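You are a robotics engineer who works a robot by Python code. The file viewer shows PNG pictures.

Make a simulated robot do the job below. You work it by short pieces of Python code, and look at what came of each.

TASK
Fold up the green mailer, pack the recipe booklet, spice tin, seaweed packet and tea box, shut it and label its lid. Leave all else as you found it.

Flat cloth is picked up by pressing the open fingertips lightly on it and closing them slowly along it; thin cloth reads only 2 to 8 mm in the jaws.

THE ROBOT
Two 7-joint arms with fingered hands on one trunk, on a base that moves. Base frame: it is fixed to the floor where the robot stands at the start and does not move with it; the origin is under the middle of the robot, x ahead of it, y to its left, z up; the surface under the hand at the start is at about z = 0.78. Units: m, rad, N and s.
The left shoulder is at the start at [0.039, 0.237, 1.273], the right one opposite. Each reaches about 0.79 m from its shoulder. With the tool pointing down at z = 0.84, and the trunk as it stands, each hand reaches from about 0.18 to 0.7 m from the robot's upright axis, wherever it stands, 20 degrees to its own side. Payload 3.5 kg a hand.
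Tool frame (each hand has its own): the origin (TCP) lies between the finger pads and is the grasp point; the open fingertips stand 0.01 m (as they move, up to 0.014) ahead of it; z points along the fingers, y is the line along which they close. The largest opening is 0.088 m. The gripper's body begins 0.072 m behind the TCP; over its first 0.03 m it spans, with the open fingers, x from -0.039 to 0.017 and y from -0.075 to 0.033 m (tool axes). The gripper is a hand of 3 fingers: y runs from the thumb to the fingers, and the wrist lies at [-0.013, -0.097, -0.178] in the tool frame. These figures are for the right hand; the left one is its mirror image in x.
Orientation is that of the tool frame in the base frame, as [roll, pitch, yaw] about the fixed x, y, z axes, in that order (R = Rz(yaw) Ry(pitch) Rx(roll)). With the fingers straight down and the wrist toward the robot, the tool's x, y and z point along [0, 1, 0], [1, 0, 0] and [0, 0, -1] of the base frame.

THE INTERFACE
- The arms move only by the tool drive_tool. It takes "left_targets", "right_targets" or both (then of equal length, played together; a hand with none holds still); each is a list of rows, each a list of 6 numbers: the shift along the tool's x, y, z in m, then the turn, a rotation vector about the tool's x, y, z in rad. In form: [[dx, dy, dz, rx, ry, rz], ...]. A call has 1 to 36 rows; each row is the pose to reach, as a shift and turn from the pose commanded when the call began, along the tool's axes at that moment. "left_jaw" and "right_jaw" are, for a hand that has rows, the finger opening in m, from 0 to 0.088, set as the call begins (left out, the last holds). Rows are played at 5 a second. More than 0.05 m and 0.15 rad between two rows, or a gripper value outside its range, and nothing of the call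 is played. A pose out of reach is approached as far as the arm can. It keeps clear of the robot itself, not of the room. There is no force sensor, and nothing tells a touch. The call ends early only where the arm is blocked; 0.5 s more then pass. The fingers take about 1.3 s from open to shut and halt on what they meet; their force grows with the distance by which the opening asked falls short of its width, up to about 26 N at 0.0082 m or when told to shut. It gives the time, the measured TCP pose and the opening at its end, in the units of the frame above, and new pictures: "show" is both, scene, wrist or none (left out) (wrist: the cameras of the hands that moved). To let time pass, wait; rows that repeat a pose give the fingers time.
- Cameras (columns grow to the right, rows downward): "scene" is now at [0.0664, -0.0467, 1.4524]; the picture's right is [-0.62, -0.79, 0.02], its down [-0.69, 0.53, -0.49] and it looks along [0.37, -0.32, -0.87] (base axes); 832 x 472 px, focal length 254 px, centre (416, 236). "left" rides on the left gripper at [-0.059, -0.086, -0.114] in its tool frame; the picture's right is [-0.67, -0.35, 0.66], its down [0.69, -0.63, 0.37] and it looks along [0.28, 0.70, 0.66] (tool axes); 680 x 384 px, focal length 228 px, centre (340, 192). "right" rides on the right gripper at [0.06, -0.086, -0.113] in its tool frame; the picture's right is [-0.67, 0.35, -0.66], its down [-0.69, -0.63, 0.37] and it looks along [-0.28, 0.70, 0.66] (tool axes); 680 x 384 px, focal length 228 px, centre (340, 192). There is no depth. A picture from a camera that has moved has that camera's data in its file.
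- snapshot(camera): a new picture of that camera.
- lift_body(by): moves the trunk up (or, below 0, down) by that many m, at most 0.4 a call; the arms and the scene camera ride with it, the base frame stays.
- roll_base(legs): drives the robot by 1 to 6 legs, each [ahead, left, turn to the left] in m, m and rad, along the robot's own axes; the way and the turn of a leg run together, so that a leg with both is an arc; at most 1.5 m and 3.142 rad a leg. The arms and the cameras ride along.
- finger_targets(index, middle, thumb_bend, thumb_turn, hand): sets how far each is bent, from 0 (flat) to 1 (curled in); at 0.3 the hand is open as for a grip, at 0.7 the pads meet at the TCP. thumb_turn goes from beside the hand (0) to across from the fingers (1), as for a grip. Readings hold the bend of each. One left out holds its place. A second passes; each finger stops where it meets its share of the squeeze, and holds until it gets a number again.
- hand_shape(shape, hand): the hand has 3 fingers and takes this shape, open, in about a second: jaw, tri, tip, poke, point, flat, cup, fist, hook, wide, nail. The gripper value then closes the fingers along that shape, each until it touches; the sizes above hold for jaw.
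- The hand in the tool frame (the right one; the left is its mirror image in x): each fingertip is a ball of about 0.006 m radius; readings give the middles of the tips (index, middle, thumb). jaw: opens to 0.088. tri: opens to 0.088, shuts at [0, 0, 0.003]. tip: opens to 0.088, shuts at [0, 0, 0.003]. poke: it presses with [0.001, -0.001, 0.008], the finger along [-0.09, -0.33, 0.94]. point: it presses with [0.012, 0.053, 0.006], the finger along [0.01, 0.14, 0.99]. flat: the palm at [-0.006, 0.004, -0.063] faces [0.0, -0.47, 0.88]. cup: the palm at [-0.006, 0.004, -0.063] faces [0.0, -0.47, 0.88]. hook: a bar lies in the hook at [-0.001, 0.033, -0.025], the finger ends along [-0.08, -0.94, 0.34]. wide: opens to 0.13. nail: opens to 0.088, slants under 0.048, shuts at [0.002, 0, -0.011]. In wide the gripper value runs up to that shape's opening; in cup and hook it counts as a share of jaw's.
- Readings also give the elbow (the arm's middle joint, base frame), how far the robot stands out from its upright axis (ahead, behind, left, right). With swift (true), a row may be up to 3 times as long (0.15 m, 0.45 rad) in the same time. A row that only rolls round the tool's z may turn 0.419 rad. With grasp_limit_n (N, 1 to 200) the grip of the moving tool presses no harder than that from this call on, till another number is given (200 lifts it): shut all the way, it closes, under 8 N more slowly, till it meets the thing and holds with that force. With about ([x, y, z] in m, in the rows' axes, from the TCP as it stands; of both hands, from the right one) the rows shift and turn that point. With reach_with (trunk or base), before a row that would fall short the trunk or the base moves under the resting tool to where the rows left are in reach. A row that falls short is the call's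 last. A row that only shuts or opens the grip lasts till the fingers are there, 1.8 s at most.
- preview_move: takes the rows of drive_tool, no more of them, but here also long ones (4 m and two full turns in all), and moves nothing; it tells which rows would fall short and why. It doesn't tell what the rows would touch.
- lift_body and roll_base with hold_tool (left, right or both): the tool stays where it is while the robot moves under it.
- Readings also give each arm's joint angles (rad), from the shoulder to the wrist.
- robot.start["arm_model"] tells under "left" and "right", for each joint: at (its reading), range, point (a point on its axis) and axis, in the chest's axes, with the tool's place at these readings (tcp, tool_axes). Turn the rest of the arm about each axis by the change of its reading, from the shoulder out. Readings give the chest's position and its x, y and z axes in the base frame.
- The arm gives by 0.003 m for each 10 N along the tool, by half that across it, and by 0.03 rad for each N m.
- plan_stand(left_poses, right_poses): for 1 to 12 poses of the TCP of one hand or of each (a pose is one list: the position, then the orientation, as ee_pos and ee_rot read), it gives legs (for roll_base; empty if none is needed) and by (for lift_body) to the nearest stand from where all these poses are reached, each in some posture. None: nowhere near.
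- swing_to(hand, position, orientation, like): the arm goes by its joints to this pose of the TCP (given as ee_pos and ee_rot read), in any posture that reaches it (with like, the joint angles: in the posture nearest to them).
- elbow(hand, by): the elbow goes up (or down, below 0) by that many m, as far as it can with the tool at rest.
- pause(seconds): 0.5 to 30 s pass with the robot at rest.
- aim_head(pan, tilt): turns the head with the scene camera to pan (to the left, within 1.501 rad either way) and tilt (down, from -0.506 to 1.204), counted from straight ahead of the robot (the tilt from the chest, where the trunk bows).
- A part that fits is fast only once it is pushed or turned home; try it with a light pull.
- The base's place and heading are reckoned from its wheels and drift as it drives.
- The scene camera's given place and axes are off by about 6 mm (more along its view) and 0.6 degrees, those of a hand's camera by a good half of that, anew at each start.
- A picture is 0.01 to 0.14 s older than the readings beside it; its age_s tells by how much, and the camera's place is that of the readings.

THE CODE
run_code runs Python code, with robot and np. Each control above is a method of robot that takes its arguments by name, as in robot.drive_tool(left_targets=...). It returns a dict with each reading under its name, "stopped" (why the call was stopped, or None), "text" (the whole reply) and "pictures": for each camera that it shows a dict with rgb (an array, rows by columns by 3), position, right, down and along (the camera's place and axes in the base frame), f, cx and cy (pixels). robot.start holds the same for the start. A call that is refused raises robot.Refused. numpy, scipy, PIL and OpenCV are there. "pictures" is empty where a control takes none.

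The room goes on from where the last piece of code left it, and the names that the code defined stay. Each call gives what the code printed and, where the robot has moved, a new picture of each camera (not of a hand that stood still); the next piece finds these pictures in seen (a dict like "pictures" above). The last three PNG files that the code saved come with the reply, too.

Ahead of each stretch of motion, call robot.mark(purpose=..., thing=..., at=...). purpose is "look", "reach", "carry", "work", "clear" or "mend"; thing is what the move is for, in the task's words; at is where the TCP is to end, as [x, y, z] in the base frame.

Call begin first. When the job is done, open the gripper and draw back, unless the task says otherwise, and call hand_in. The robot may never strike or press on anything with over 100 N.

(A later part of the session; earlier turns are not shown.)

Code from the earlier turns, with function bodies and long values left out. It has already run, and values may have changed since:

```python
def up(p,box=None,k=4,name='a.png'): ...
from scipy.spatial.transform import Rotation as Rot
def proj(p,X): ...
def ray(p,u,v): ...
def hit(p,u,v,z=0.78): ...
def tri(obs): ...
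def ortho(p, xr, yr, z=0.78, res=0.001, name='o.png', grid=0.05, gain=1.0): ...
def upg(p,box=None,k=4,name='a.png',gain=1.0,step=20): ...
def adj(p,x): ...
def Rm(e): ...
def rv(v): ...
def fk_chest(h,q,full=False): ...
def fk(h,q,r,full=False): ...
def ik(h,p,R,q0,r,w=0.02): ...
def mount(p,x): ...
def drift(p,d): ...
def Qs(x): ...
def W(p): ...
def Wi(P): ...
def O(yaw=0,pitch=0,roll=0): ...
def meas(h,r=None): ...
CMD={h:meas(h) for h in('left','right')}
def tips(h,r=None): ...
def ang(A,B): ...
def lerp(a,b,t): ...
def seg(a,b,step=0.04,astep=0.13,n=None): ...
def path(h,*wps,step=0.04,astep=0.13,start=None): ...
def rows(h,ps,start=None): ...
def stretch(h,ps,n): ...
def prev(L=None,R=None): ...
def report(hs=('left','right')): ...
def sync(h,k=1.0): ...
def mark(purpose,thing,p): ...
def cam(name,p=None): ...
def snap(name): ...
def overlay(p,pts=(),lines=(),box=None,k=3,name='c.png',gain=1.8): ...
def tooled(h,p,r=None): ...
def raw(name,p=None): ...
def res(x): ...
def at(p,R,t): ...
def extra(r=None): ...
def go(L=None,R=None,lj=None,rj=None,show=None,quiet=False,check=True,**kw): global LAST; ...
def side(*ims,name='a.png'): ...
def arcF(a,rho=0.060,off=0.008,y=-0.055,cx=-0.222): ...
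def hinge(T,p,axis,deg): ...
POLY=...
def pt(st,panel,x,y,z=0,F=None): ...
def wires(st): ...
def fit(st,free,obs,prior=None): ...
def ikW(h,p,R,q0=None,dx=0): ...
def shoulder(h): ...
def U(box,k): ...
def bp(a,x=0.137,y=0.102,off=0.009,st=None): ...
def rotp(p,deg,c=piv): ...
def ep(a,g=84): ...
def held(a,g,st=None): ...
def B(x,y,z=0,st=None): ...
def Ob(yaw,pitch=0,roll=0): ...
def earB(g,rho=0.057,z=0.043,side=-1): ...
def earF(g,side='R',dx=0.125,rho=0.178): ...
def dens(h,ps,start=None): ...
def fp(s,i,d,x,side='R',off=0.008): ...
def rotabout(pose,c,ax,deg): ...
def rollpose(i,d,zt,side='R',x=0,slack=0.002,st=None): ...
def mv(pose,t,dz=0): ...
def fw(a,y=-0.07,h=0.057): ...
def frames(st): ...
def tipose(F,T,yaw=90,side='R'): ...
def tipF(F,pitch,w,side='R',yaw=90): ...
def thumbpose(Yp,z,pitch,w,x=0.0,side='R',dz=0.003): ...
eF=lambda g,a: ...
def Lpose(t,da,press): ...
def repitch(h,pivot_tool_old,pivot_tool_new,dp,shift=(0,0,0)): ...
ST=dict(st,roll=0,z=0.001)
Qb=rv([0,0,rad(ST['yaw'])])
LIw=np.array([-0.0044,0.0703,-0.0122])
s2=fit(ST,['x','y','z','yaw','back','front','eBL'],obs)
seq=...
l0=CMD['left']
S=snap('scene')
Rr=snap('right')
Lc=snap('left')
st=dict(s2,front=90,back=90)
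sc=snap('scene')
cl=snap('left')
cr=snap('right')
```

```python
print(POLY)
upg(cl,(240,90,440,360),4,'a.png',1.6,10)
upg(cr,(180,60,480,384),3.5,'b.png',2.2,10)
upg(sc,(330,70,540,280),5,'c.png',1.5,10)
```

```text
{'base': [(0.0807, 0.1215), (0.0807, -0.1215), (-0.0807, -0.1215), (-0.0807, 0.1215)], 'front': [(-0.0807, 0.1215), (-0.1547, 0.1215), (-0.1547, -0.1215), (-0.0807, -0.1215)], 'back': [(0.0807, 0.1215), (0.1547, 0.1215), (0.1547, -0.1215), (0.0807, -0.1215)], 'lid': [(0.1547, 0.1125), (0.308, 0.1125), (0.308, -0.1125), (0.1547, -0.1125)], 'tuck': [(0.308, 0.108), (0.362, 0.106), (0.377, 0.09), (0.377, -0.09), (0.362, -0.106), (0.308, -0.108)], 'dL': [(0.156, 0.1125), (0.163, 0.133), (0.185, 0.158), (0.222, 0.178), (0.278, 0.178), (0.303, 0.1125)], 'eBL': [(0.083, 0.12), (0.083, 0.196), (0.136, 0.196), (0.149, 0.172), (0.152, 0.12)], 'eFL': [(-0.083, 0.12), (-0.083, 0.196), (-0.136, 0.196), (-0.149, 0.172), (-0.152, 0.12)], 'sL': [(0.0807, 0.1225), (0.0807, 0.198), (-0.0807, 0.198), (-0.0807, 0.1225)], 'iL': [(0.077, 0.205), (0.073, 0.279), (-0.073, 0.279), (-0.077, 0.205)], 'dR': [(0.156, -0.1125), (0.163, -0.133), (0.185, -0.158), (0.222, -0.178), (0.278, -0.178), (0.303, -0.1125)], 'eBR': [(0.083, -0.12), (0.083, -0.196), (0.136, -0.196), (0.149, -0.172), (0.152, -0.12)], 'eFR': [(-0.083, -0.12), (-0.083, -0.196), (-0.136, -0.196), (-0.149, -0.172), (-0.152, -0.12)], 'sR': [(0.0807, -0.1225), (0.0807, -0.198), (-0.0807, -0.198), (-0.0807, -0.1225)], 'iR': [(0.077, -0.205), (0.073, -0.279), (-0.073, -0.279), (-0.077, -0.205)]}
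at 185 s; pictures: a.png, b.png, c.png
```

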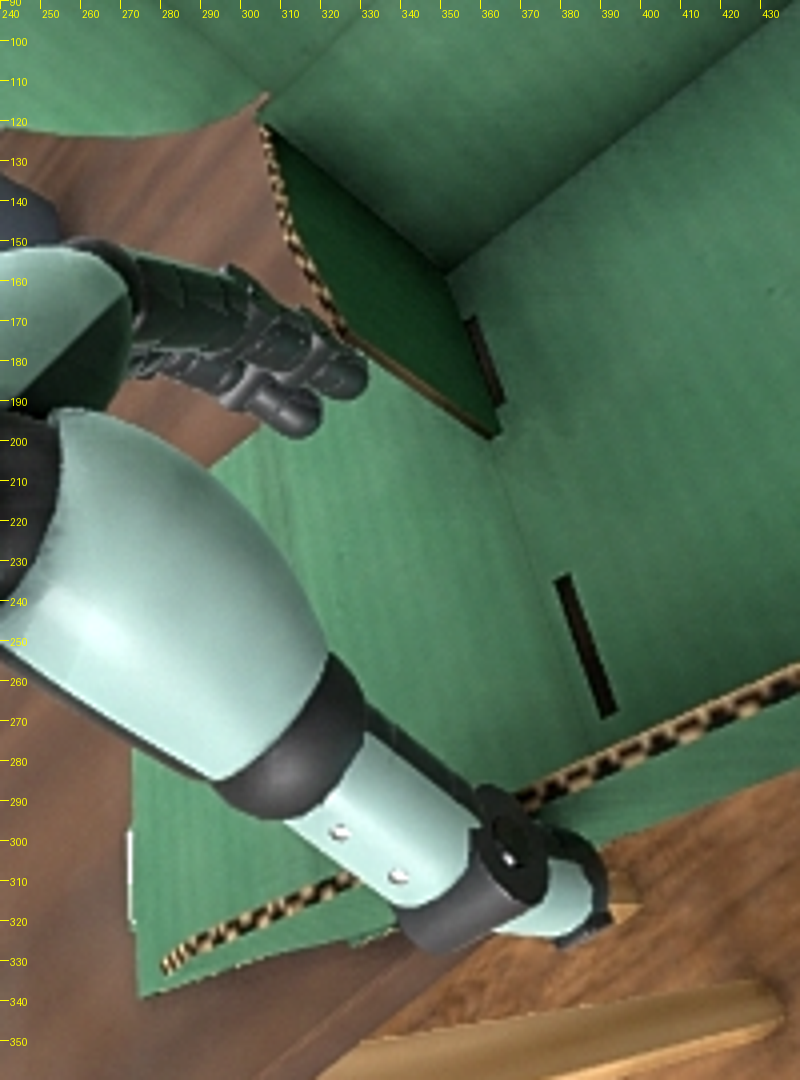

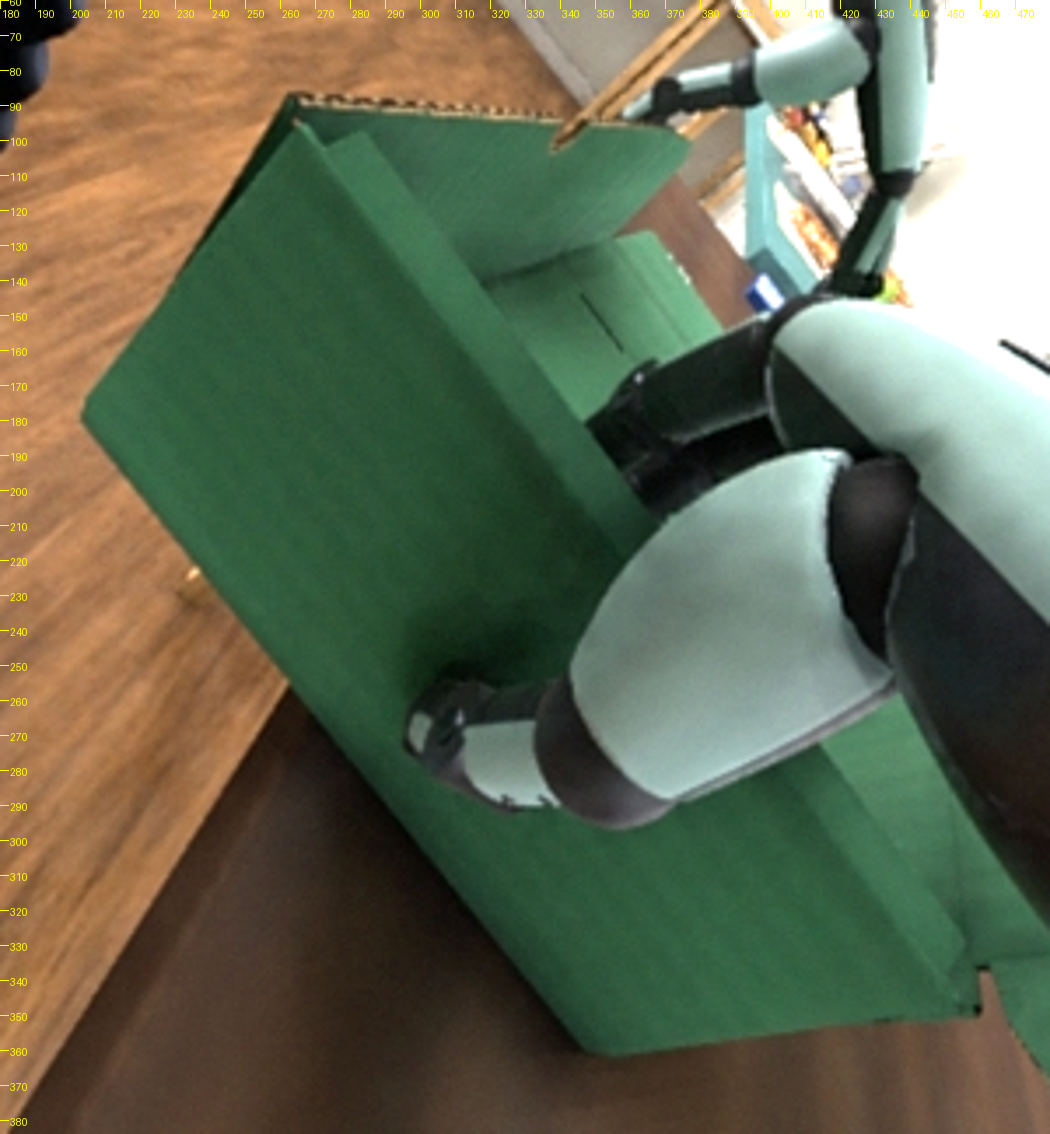

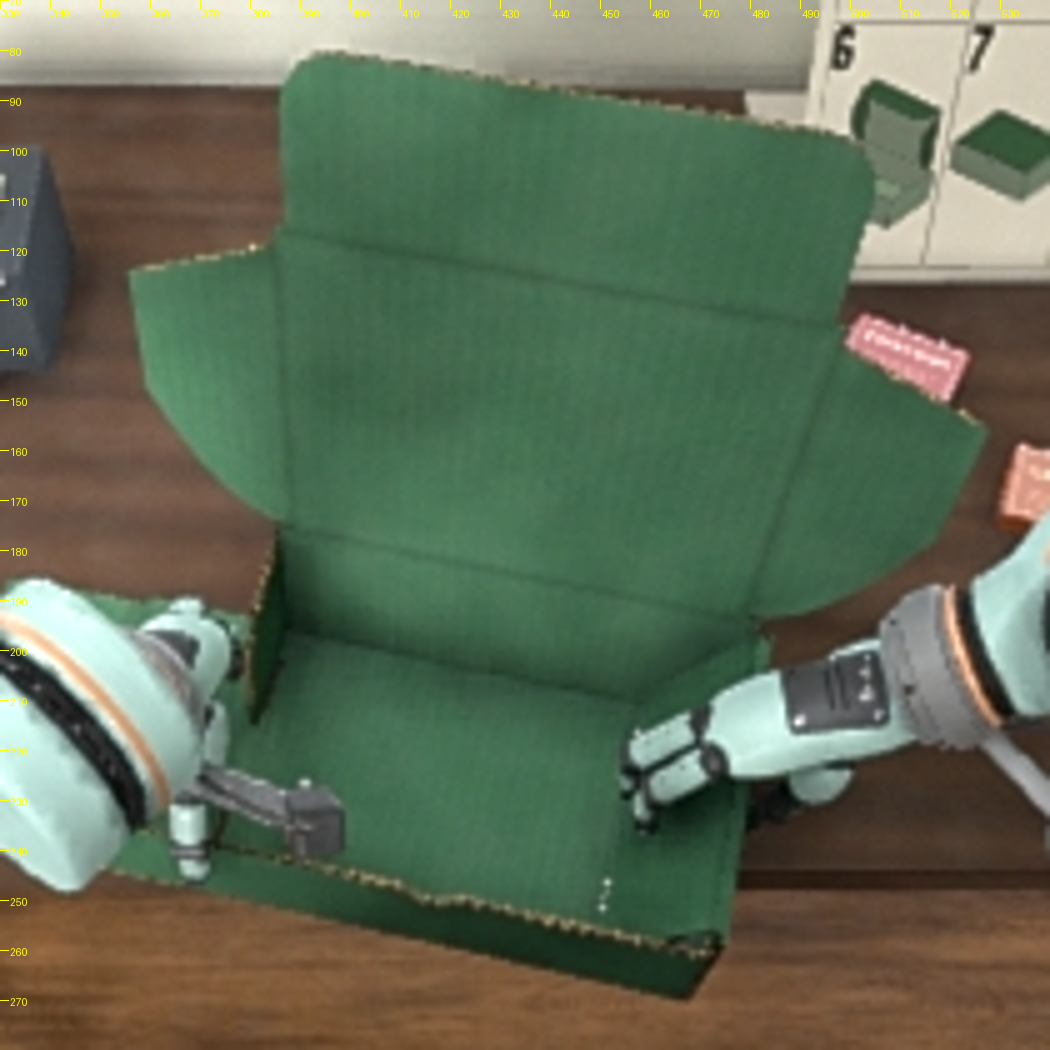

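```python
ul=U((240,90),4); ur=U((180,60),3.5); us=U((330,70),5)
obs=[(cl,ul(447,272),'base',0.0795,0.1195),(cl,ul(562,577),'base',-0.026,0.117),(cl,ul(609,714),'base',-0.058,0.117),(cl,ul(500,405),'base',0.026,0.117),(cl,ul(470,318),'base',0.058,0.117),
(cl,ul(140,997),'iL',-0.073,0.279),(cl,ul(165,966),'eFL',-0.136,0.196),(cl,ul(266,123),'back',0.152,0.12),
(cr,ur(82,415),'base',-0.0807,-0.1225),(cr,ur(595,1055),'base',0.0807,-0.1225),(cr,ur(293,95),'front',-0.1547,-0.1215),(cr,ur(300,127),'sR',-0.0807,-0.198),(cr,ur(965,1015),'sR',0.0807,-0.198),
(sc,us(130,272),'dL',0.278,0.178),(sc,us(987,428),'dR',0.278,-0.178),(sc,us(690,998),'base',-0.0807,-0.1215)]
ST=fit(ST,['x','y','z','yaw','tilt','roll','front','back','sR','sL'],obs)
overlay(cl,[],wires(ST),None,2,'a.png',1.5)
overlay(cr,[],wires(ST),None,2,'b.png',1.8)
def inbox(P,st=None):
    T=frames(st or ST)['base']; return (np.asarray(P)-T[1])@T[0]
print('R tips box',np.round(inbox(tips('right')),4)); print('L tips box',np.round(inbox(tips('left')),4))
```

```text
{'x': -0.1531, 'y': -0.0169, 'z': 0.0006, 'yaw': -14.0353, 'tilt': 0.1463, 'roll': 0.065, 'front': 85.6183, 'back': 83.3562, 'sR': 86.8522, 'sL': 0.0245} res [ 0.4 -0.5  0.7 -0.5  1.  -0.8  0.8 -0.8  0.7 -0.5 -0.1 -0.7 -0.3  2.4  0.3 -1.1  1.3 -2.   1.1 -0.8 -0.   1.8  0.3 -0.3 -0.7  0.2  0.4  0.7  0.6  0.2 -1.5
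  0.3]
R tips box [[-0.016  -0.0865  0.0419]
 [-0.0008 -0.0844  0.0408]
 [ 0.0007 -0.1299  0.0318]]
L tips box [[ 0.007   0.1197  0.0598]
 [ 0.0068  0.1345  0.0605]
 [-0.0964  0.1018  0.0622]]
at 185 s; pictures: a.png, b.png
```

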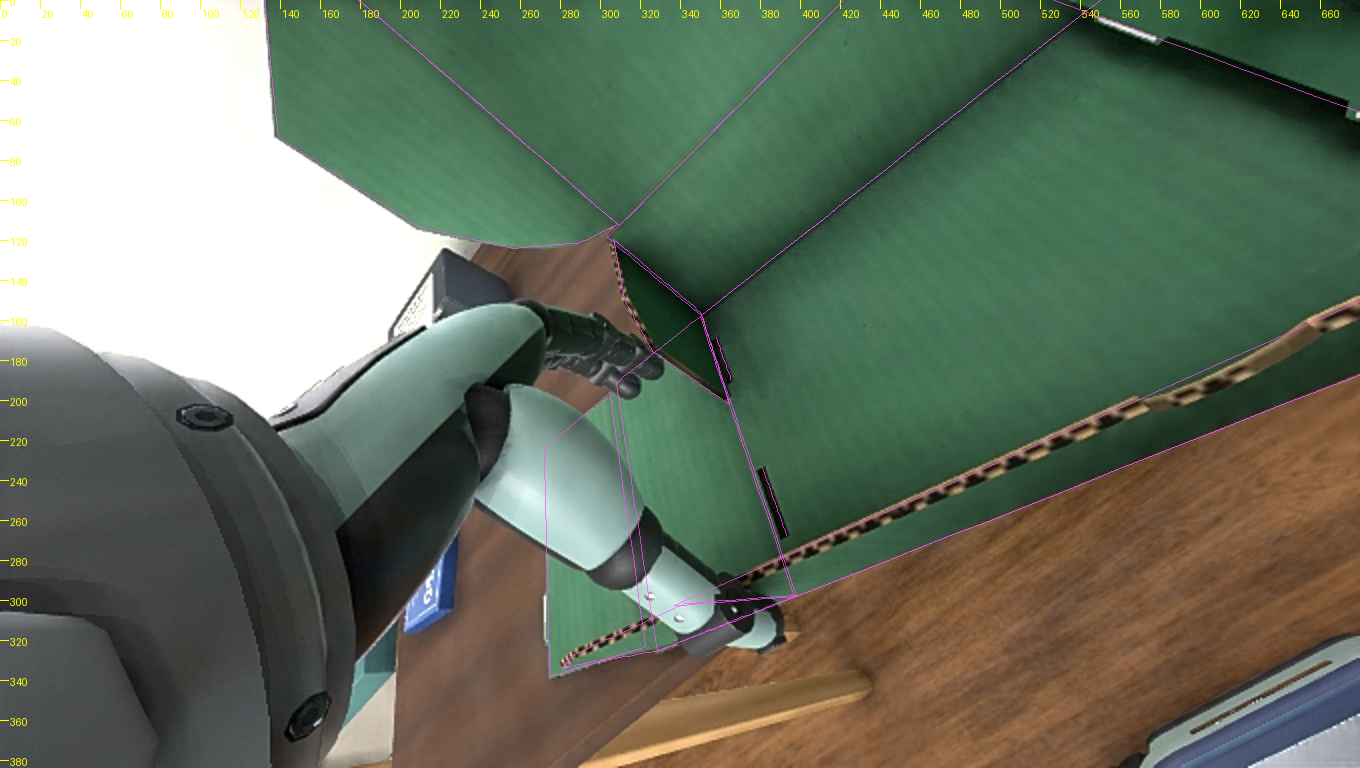

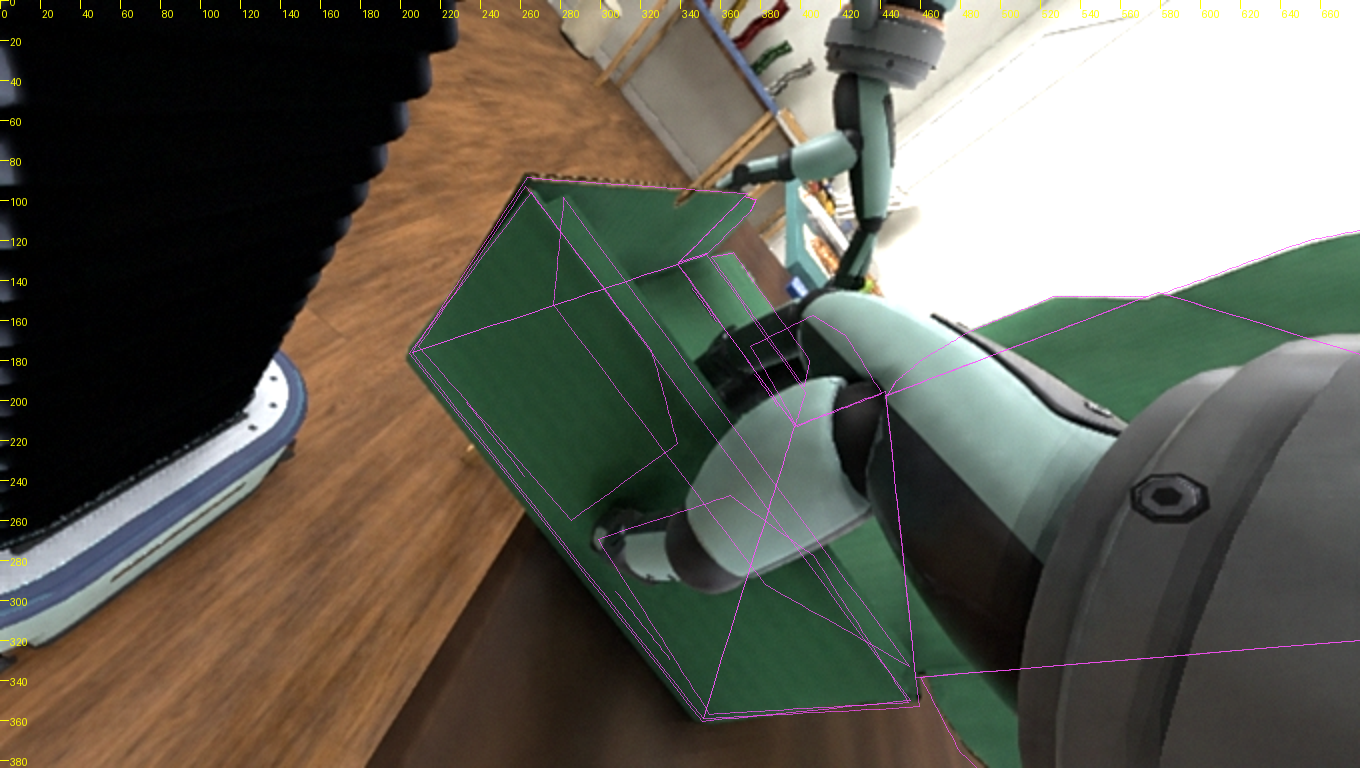

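```python
def inb(pose,st=None):
    T=frames(st or ST)['base']; return (T[0].T@(pose[0]-T[1]),T[0].T@pose[1])
def outb(pose,st=None):
    T=frames(st or ST)['base']; return (T[0]@pose[0]+T[1],T[0]@pose[1])
ST['tilt']=0;ST['roll']=0
ST2=dict(ST,x=-0.125,y=-0.012,yaw=8.0)
hookL=(np.array([-0.0925,0.095,0.04]),O(0,0))
L1=dens('left',[outb((np.array([-0.085,0.098,0.055]),O(5,0))),outb(hookL)])
print(len(L1),prev(L=L1))
r0=inb(CMD['right']); print('right in box',r0[0],np.round(Rot.from_matrix(r0[1]@O(90,13).T).as_rotvec(degrees=True),1))
r1=(np.array([0.0,r0[0][1],r0[0][2]]),O(90,13))
Ls=[];Rs=[]
for t in np.linspace(0,1,7)[1:]:
    s=dict(ST,**{k:ST[k]+(ST2[k]-ST[k])*t for k in('x','y','yaw')})
    Ls.append(outb(hookL,s)); Rs.append(outb(lerp(r0,r1,t),s))
print(prev(R=Rs)); print(prev(L=L1+Ls))
print(Ls[-1][0],Rs[-1][0])
for yw,pi,ro in[(-90,0,0),(-80,5,10),(-70,5,10),(-60,0,10),(0,20,0)]:
    P=outb((np.array([-0.057,-0.119,0.085]),O(yw,pi,ro)),ST2)
    print(yw,pi,ro,ikW('left',*P))
for i in(143,160,180):
    S_=ST; ST=ST2; (p,R),w=rollpose(i,0.052,0.032); ST=S_
    print(i,inb((p,R),ST2)[0],w,np.degrees(np.arcsin(R[2,1])),ikW('right',p,R))
print(robot.start['arm_model']['left'])
```

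```text
2 every row is in reach
left fingertips at the last pose, as now bent (base frame): [[0.209, -0.233, 0.824], [0.217, -0.221, 0.824], [0.117, -0.192, 0.824]]
right in box [-0.0028 -0.1105  0.0386] [-0.  -0.  14.3]
every row is in reach
right fingertips at the last pose, as now bent (base frame): [[0.241, -0.416, 0.826], [0.256, -0.417, 0.825], [0.247, -0.463, 0.816]]
every row is in reach
left fingertips at the last pose, as now bent (base frame): [[0.201, -0.241, 0.824], [0.203, -0.227, 0.824], [0.1, -0.238, 0.824]]
[-0.2298  0.0692  0.0406] [-0.1096 -0.1215  0.0392]
-90 0 0 (array([ 1.3063,  0.3009, -1.2441,  1.5273,  1.4735, -1.072 ,  0.3039]), np.float64(6.185458525593662e-05), np.float64(0.0005230766546109334))
-80 5 10 (array([ 1.6615,  0.3504, -1.7087,  1.7141,  0.9173, -0.7641,  1.107 ]), np.float64(4.315469170371269e-05), np.float64(0.0004011057848486063))
-70 5 10 (array([ 1.6089,  0.3209, -1.6488,  1.7343,  0.9054, -0.9969,  1.3203]), np.float64(3.4307661424318834e-05), np.float64(0.00027254056508395607))
-60 0 10 (array([ 1.5686,  0.2515, -1.5603,  1.677 ,  1.0702, -1.2559,  1.4089]), np.float64(3.258002443127524e-05), np.float64(0.00021657137210117624))
0 20 0 (array([ 1.3448, -0.0701, -1.4858,  1.5077,  1.1222, -2.3852,  2.8026]), np.float64(2.5737996856142426e-05), np.float64(0.0002831085739247847))
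143 [-0.002  -0.1057  0.0385] 0.04306034444211329 9.433294402105735 (array([ 0.6081,  0.3944, -0.2017,  1.4821,  1.939 , -1.9882, -0.5707]), np.float64(1.2341506274039861e-05), np.float64(7.413765606880116e-05))
160 [-0.002  -0.1113  0.0333] 0.03021598593165931 -1.8921390413797585 (array([ 0.6431,  0.4135, -0.2898,  1.536 ,  1.8168, -2.0284, -0.4541]), np.float64(9.877265504639088e-06), np.float64(6.362962511030843e-05))
180 [-0.002  -0.1194  0.0297] 0.014399449086381893 -18.73959088836822 (array([ 0.7121,  0.4186, -0.4318,  1.5777,  1.6773, -2.1516, -0.2551]), np.float64(8.42683935470217e-06), np.float64(8.808214646532328e-05))
{'at': [1.07914, 0.13561, -0.57997, 1.50796, 1.04877, -2.2061, 1.64619], 'range': [[-1.15192, 2.96706], [-0.40143, 2.56563], [-2.56563, 2.56563], [0.03491, 2.51327], [-2.86234, 2.86234], [-2.86234, 2.86234], [-3.00197, 3.00197]], 'point': [[0.0378, 0.1754, 0.0008], [0.0553, 0.2397, 0.0108], [0.134, 0.2379, -0.0337], [0.3266, 0.2122, -0.1204], [0.3848, 0.1448, -0.0848], [0.4565, -0.0001, 0.0231], [0.4913, -0.0003, -0.0195]], 'axis': [[0.0004, -0.9559, -0.2937], [0.4706, -0.259, 0.8435], [-0.8705, 0.0197, 0.4917], [-0.3783, -0.6658, -0.6431], [-0.3688, 0.7456, -0.5551], [-0.9851, 0.0651, -0.1592], [-0.6327, 0.0023, 0.7744]], 'slides': [False, False, False, False, False, False, False], 'tcp': [0.5603, -0.0133, -0.1508], 'tool_axes': [[0.0003, 1.0, -0.0027], [0.9992, -0.0002, 0.0393], [0.0393, -0.0027, -0.9992]]}
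at 185 s; pictures: scene
```

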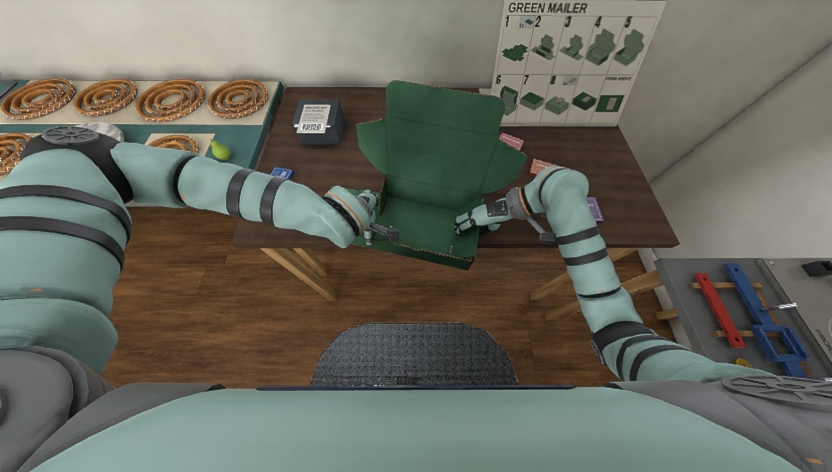

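```python
mark('reach','green mailer',L1[-1][0])
go(L=path('left',outb((np.array([-0.080,0.098,0.056]),O(6,0))),outb(hookL),step=0.016),lj=0.02,quiet=True)
mark('carry','green mailer',Rs[-1][0])
go(L=Ls,R=Rs)
ST=dict(ST2)
sc=snap('scene'); cl=snap('left'); cr=snap('right')
overlay(cl,[],wires(ST),None,2,'a.png',1.5)
overlay(cr,[],wires(ST),None,2,'b.png',1.8)
overlay(sc,[],wires(ST),(300,70,560,280),4,'c.png',1.5)
```

```text
NOTE ["left joints allow a turn about the tool's z of: [3.665, -0.524]"]
NOTE ["left joints allow a turn about the tool's z of: [3.665, 0.0]", "right joints allow a turn about the tool's z of: [2.094, -3.316]"]
t 189.1
left tcp [-0.2298  0.0709  0.0404] err mm [-0.   1.7 -0.2] rot [ 0.3  0.1 -0.1] open 0.0187 wide [0.6, 0.61, 0.62, 1.0]
   tipsW [[-0.2131, 0.0683, 0.0363], [-0.2155, 0.0813, 0.0376], [-0.247, 0.0691, 0.0367]] tool [[-0.0048, 0.0162, 0.0041], [0.0084, 0.0156, 0.0028], [0.0006, -0.0172, 0.0037]] q [1.203, 0.621, -1.593, 2.262, 1.208, -2.204, 2.838]
right tcp [-0.1097 -0.1219  0.0384] err mm [-0.1 -0.4 -0.8] rot [-0.2 -0.1 -0. ] open 0.0351 jaw [0.52, 0.53, 0.56, 1.0]
   tipsW [[-0.1185, -0.097, 0.0417], [-0.1025, -0.0961, 0.0408], [-0.1068, -0.1421, 0.0311]] tool [[0.0052, 0.0259, 0.0025], [-0.0107, 0.0245, 0.0031], [-0.0001, -0.0215, 0.0026]] q [0.6, 0.401, -0.18, 1.456, 1.988, -1.976, -0.614]
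at 189 s; pictures: scene, right, left, a.png, b.png, c.png
```

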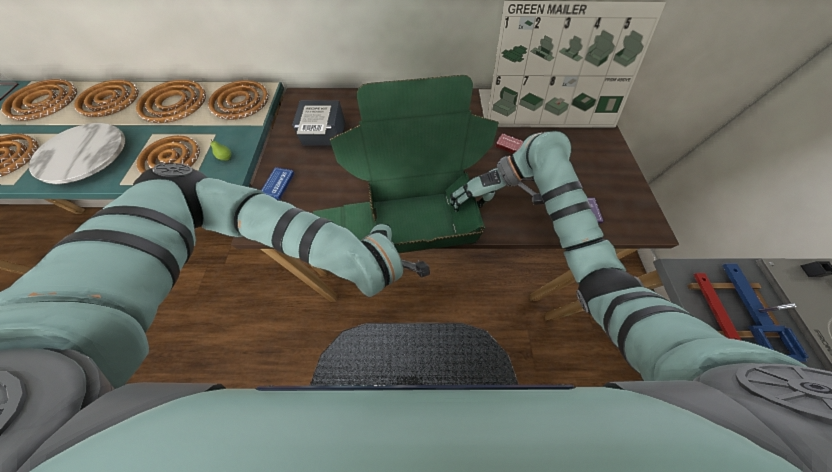

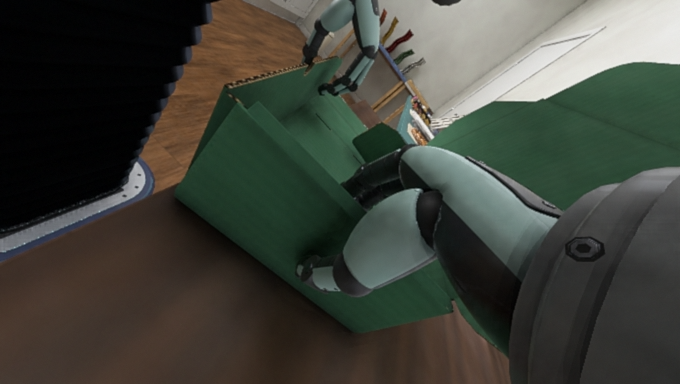

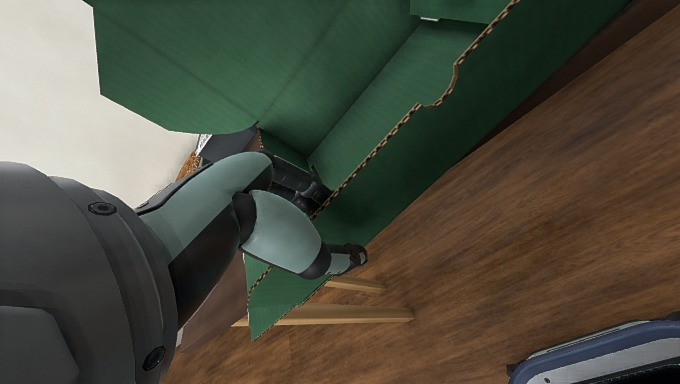

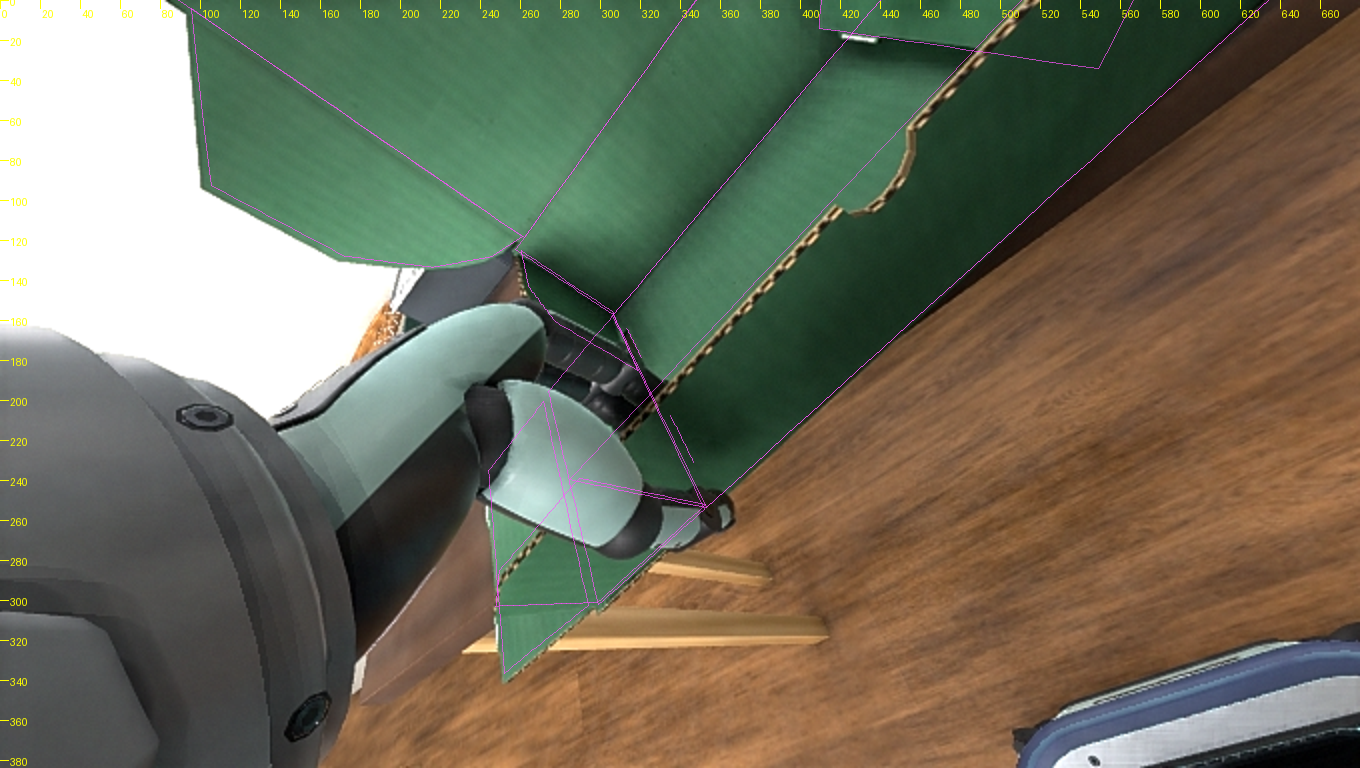

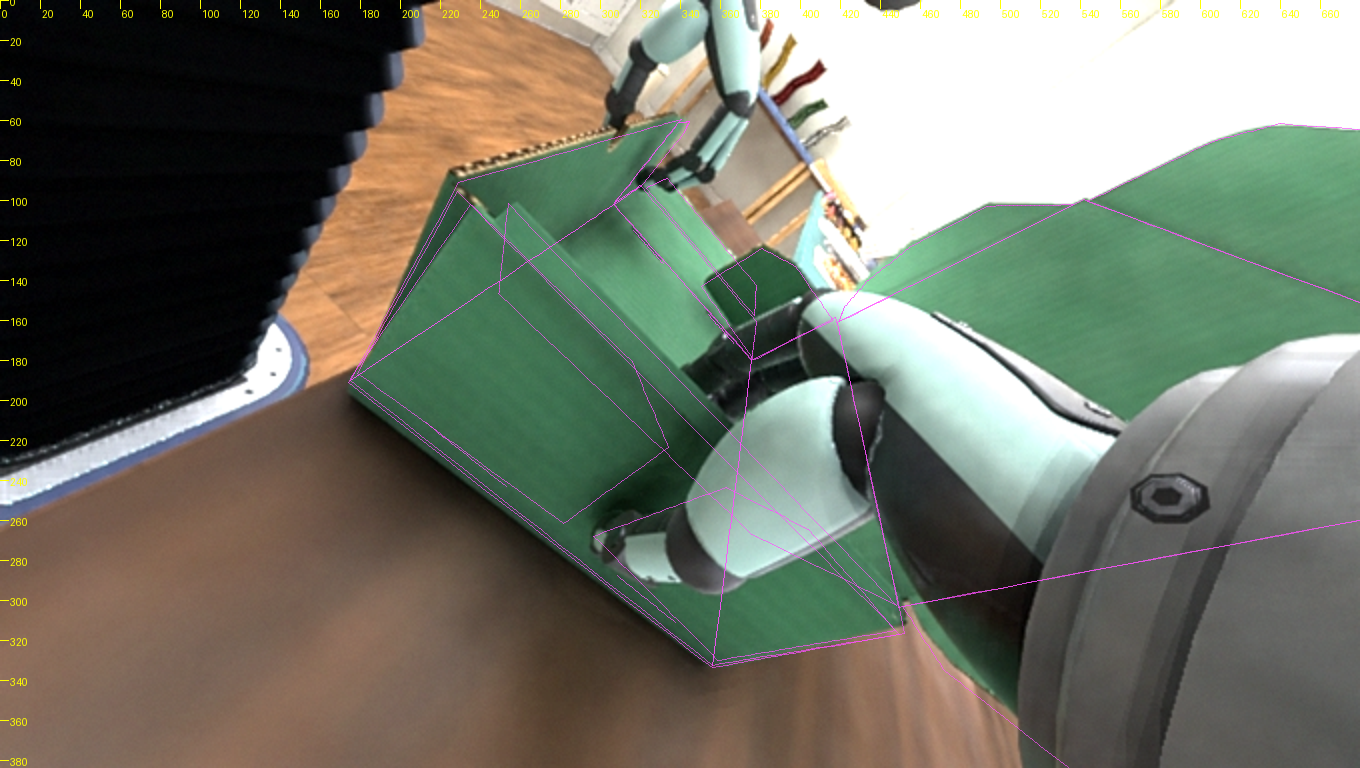

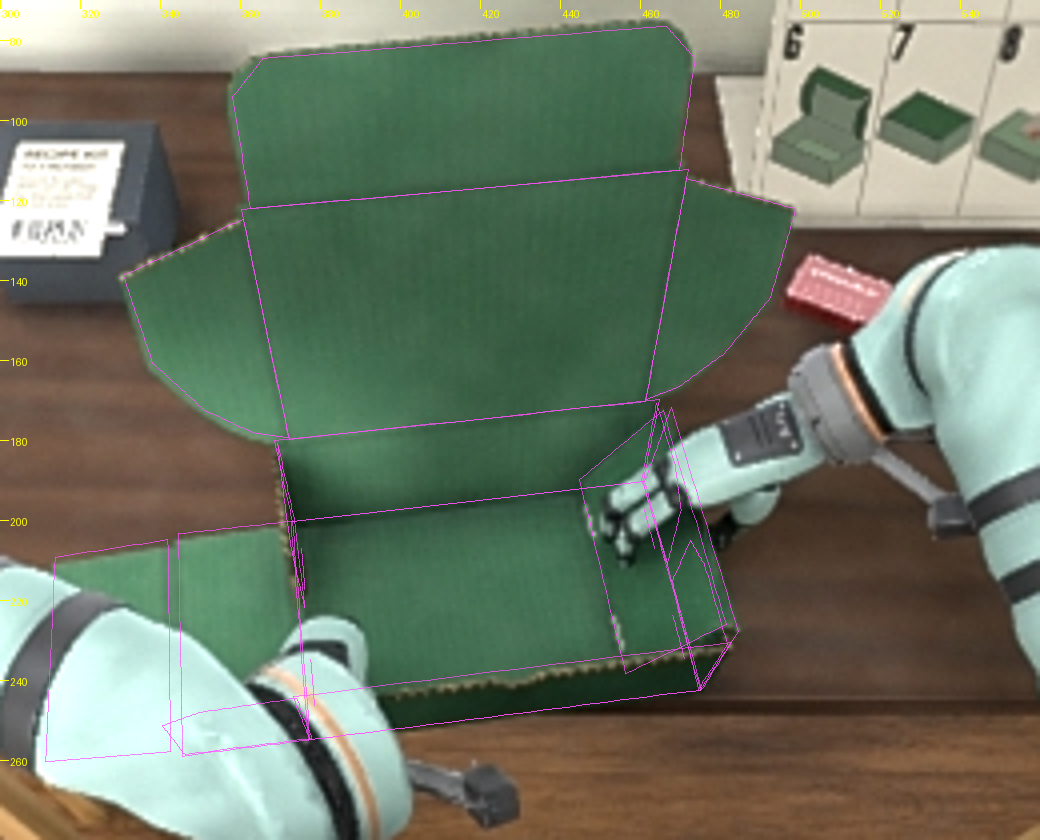

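```python
obs=[(cr,(174.5,196),'base',-0.0807,-0.1225),(cr,(356,333.5),'base',0.0807,-0.1225),(cr,(226,86),'front',-0.1547,-0.1215),(cr,(234,101.5),'sR',-0.0807,-0.198),
(cl,(252.5,341.5),'iL',-0.073,0.279),(cl,(100.5,93.5),'dL',0.278,0.178),(cl,(307.5,158),'base',0.0795,0.1195),
(sc,(330,139.2),'dL',0.278,0.178),(sc,(498.5,122.2),'dR',0.278,-0.178)]
ST=fit(ST,['x','y','z','yaw','front','back','sR'],obs)
print('R tips box',np.round(inbox(tips('right')),4))
print('c3',inbox(pt(ST,'iR',-0.057,-0.205)),'c2',inbox(pt(ST,'sR',-0.057,-0.198)))
upg(cr,(200,70,400,250),5,'a.png',2.2,10)
ridge=lambda z,y=-0.120,x=-0.057: outb((np.array([x,y,z]),O(-90,0,10)))
Lw=dens('left',[outb((np.array([-0.086,0.09,0.085]),O(-3,0))),outb((np.array([-0.075,0.06,0.108]),O(-18,0,2))),outb((np.array([-0.06,-0.09,0.112]),O(-80,0,9))),ridge(0.10),ridge(0.092)])
print(len(Lw),prev(L=Lw))
```

```text
{'x': -0.1261, 'y': -0.0131, 'z': 0.0023, 'yaw': 8.9018, 'front': 84.0559, 'back': 83.6056, 'sR': 86.2823} res [-1.3 -3.5  2.4 -0.1 -0.9  1.1  0.5  1.2 -0.1 -0.3  0.2  0.3 -0.1 -0.4  0.3  0.8  0.3 -0.9]
R tips box [[-0.0054 -0.0841  0.0394]
 [ 0.0104 -0.0856  0.0385]
 [-0.0009 -0.1304  0.0288]]
c3 [-0.057  -0.1209  0.078 ] c2 [-0.057  -0.1274  0.0753]
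15 every row is in reach
left fingertips at the last pose, as now bent (base frame): [[0.188, -0.469, 0.873], [0.201, -0.469, 0.876], [0.191, -0.436, 0.875]]
at 189 s; pictures: scene, a.png
```

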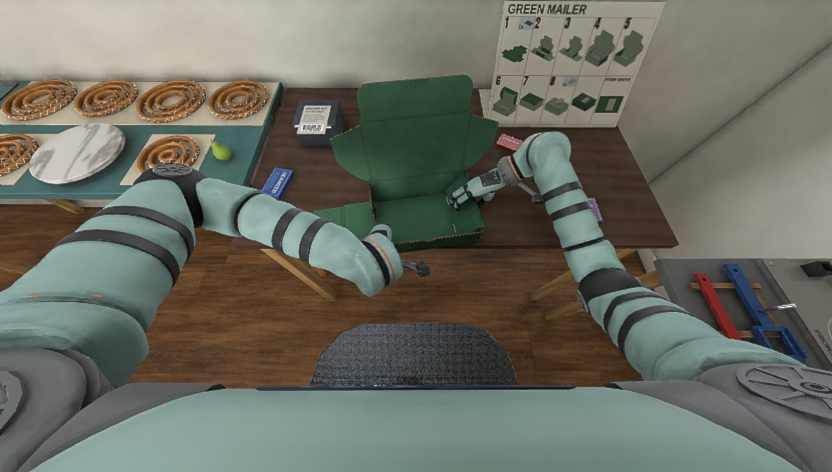

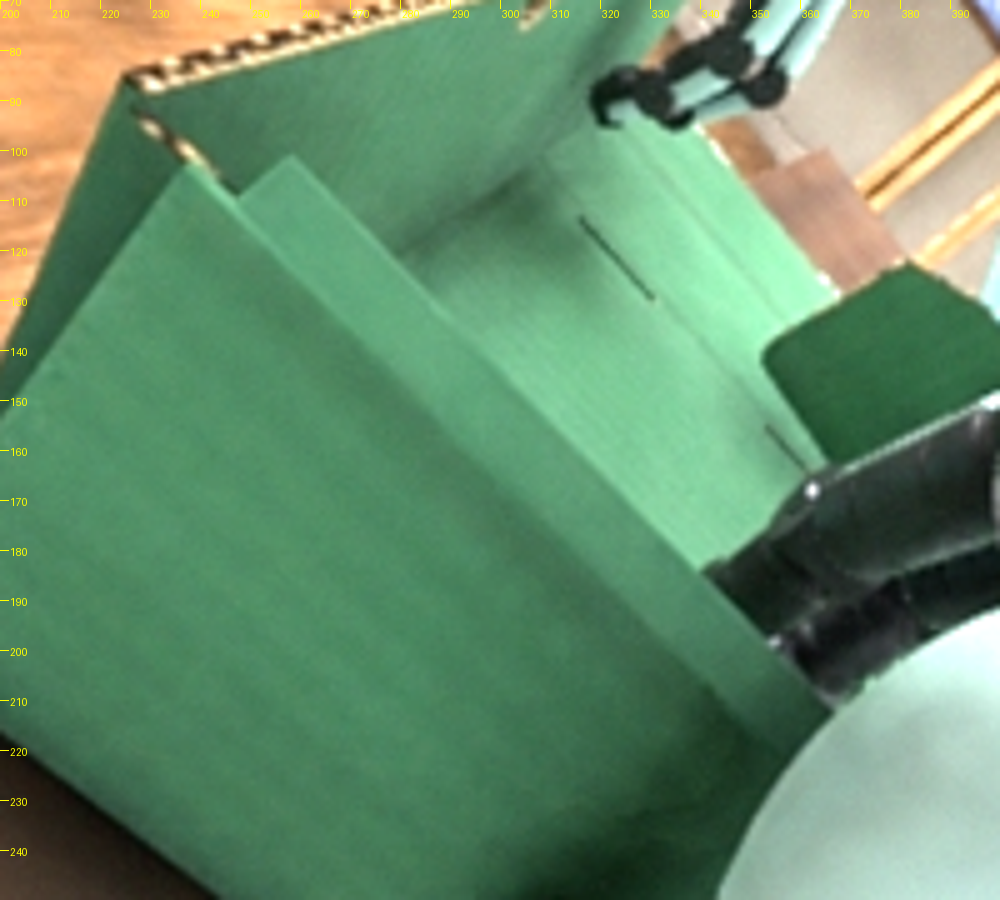

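```python
ST['z']=0.001
La=dens('left',[outb((np.array([-0.088,0.092,0.07]),O(-2,0))),outb((np.array([-0.084,0.08,0.10]),O(-8,0,1)))])
mark('reach','green mailer',ridge(0.092)[0])
go(L=La,quiet=True)
Lw=dens('left',[outb((np.array([-0.06,-0.09,0.112]),O(-80,0,9))),ridge(0.10),ridge(0.092)])
go(L=Lw,lj=0.0)
sc=snap('scene'); cl=snap('left'); cr=snap('right')
print('L tips box',np.round(inbox(tips('left')),4))
overlay(cl,[],wires(ST),None,2,'a.png',1.5)
upg(cr,(180,20,420,250),4,'b.png',2.0,10)
```

```text
NOTE ["left joints allow a turn about the tool's z of: [5.934, -0.175]"]
NOTE ["left joints allow a turn about the tool's z of: [1.745, -1.745]"]
t 193.0
left tcp [-0.1653 -0.14    0.0928] err mm [-1.5  0.5 -0.2] rot [ 0.3 -0.  -0.2] open 0.0001 wide [0.72, 0.71, 0.7, 1.0]
   tipsW [[-0.1701, -0.1398, 0.0891], [-0.1567, -0.1419, 0.0911], [-0.1641, -0.142, 0.0929]] tool [[-0.0053, -0.0009, 0.0028], [0.0078, 0.0032, 0.0031], [0.0009, 0.0022, 0.0]] q [1.466, 0.337, -1.433, 1.648, 1.246, -0.969, 0.555]
L tips box [[-0.0631 -0.1183  0.0881]
 [-0.0502 -0.1225  0.0901]
 [-0.0575 -0.1215  0.0919]]
at 193 s; pictures: scene, left, a.png, b.png
```

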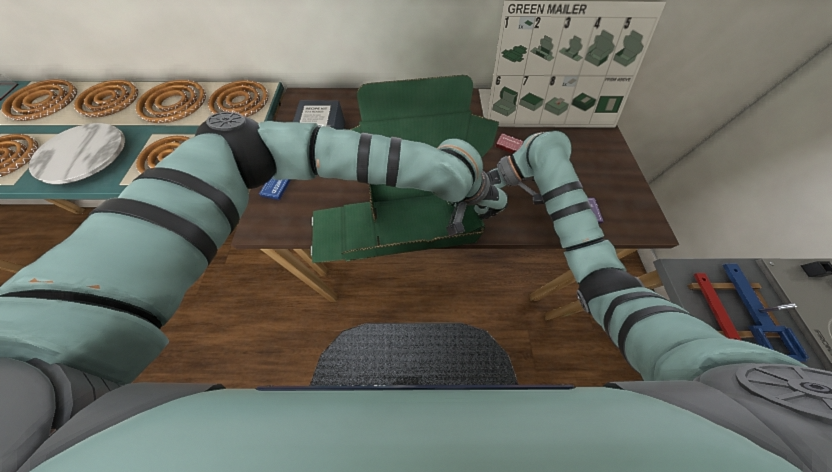

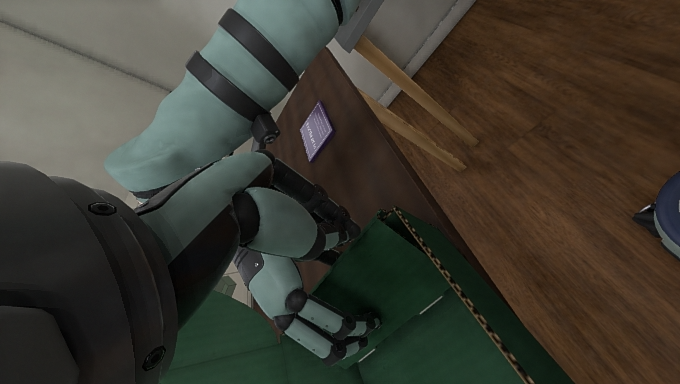

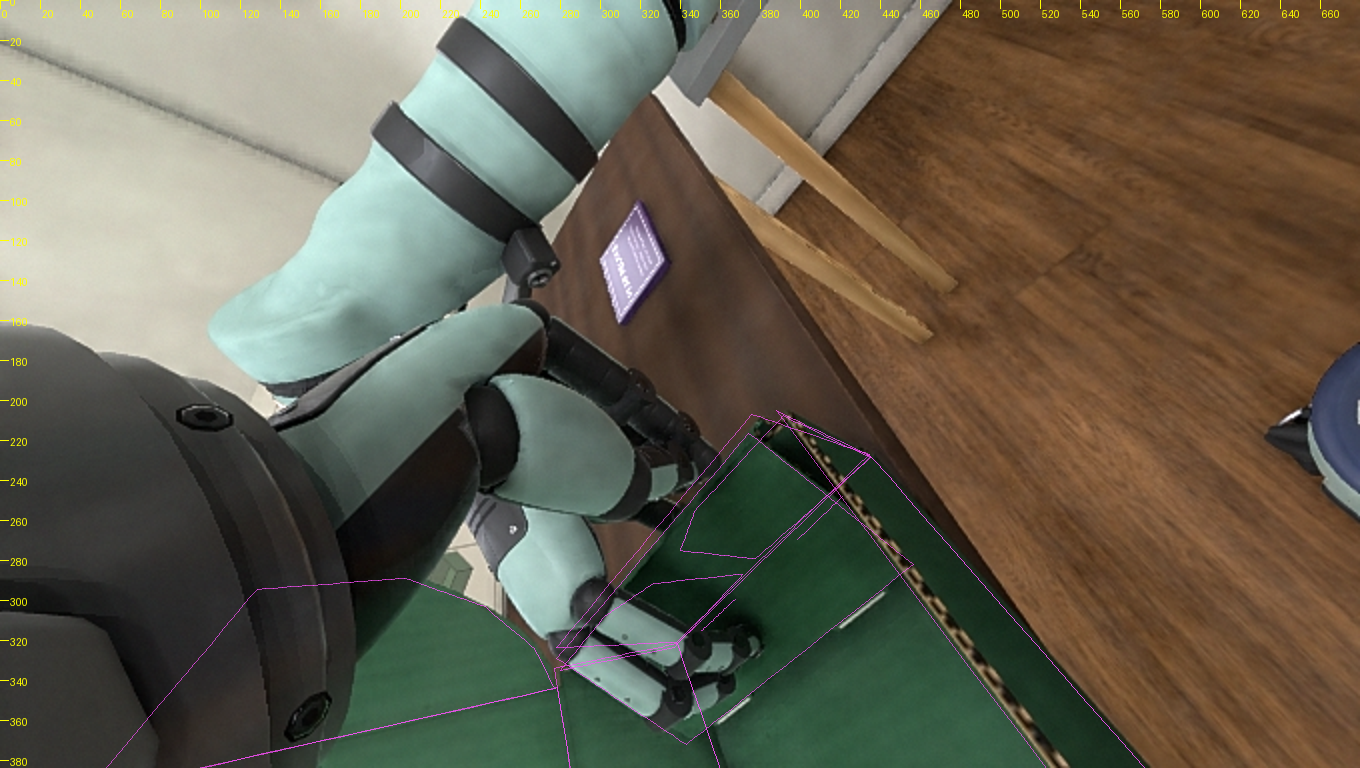

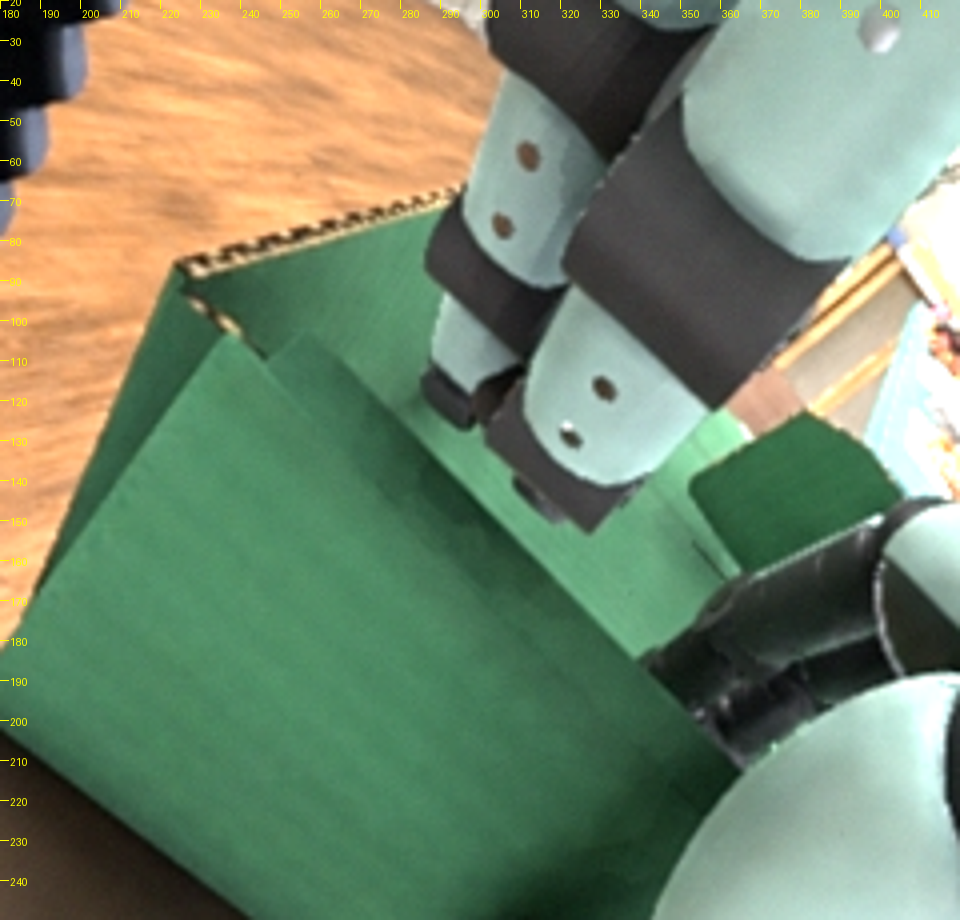

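```python
mark('work','green mailer',ridge(0.076)[0])
go(L=[ridge(0.089,-0.1205),ridge(0.085,-0.1205),ridge(0.080,-0.120),ridge(0.075,-0.119)],lj=0.004)
report(['right'])
def look(zl=(280,170,500,384),zr=(180,20,420,250)):
    global sc,cl,cr
    sc=snap('scene'); cl=snap('left'); cr=snap('right')
    print('L tips box',np.round(inbox(tips('left')),4).tolist()); print('R tips box',np.round(inbox(tips('right')),4).tolist())
    overlay(cl,[],wires(ST),zl,4,'a.png',2.0)
    overlay(cr,[],wires(ST),zr,4,'b.png',2.0)
look()
```

```text
NOTE ["left joints allow a turn about the tool's z of: [1.571, -1.745]"]
t 194.2
left tcp [-0.1653 -0.1415  0.0821] err mm [-1.3 -2.   6.1] rot [-0.2 -0.2 -0.1] open 0.0046 wide [0.71, 0.68, 0.68, 1.0]
   tipsW [[-0.1683, -0.147, 0.0791], [-0.1551, -0.148, 0.0815], [-0.1673, -0.1329, 0.0811]] tool [[-0.0043, 0.005, 0.0023], [0.0088, 0.008, 0.0022], [-0.0009, -0.0088, 0.0008]] q [1.44, 0.33, -1.44, 1.632, 1.215, -0.948, 0.546]
right tcp [-0.1102 -0.122   0.0385] err mm [-0.6 -0.6 -0.7] rot [-0.2 -0.1 -0. ] open 0.0351 jaw [0.52, 0.52, 0.56, 1.0]
   tipsW [[-0.1189, -0.0972, 0.0418], [-0.103, -0.0962, 0.0409], [-0.1073, -0.1422, 0.0312]] tool [[0.0052, 0.0259, 0.0025], [-0.0107, 0.0245, 0.0031], [-0.0001, -0.0215, 0.0026]] q [0.6, 0.401, -0.18, 1.454, 1.988, -1.976, -0.616]
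L tips box [[-0.0624, -0.1257, 0.0781], [-0.0495, -0.1288, 0.0805], [-0.0593, -0.112, 0.0801]]
R tips box [[-0.006, -0.0842, 0.0408], [0.0099, -0.0857, 0.0399], [-0.0014, -0.1305, 0.0302]]
at 194 s; pictures: scene, left, a.png, b.png
```

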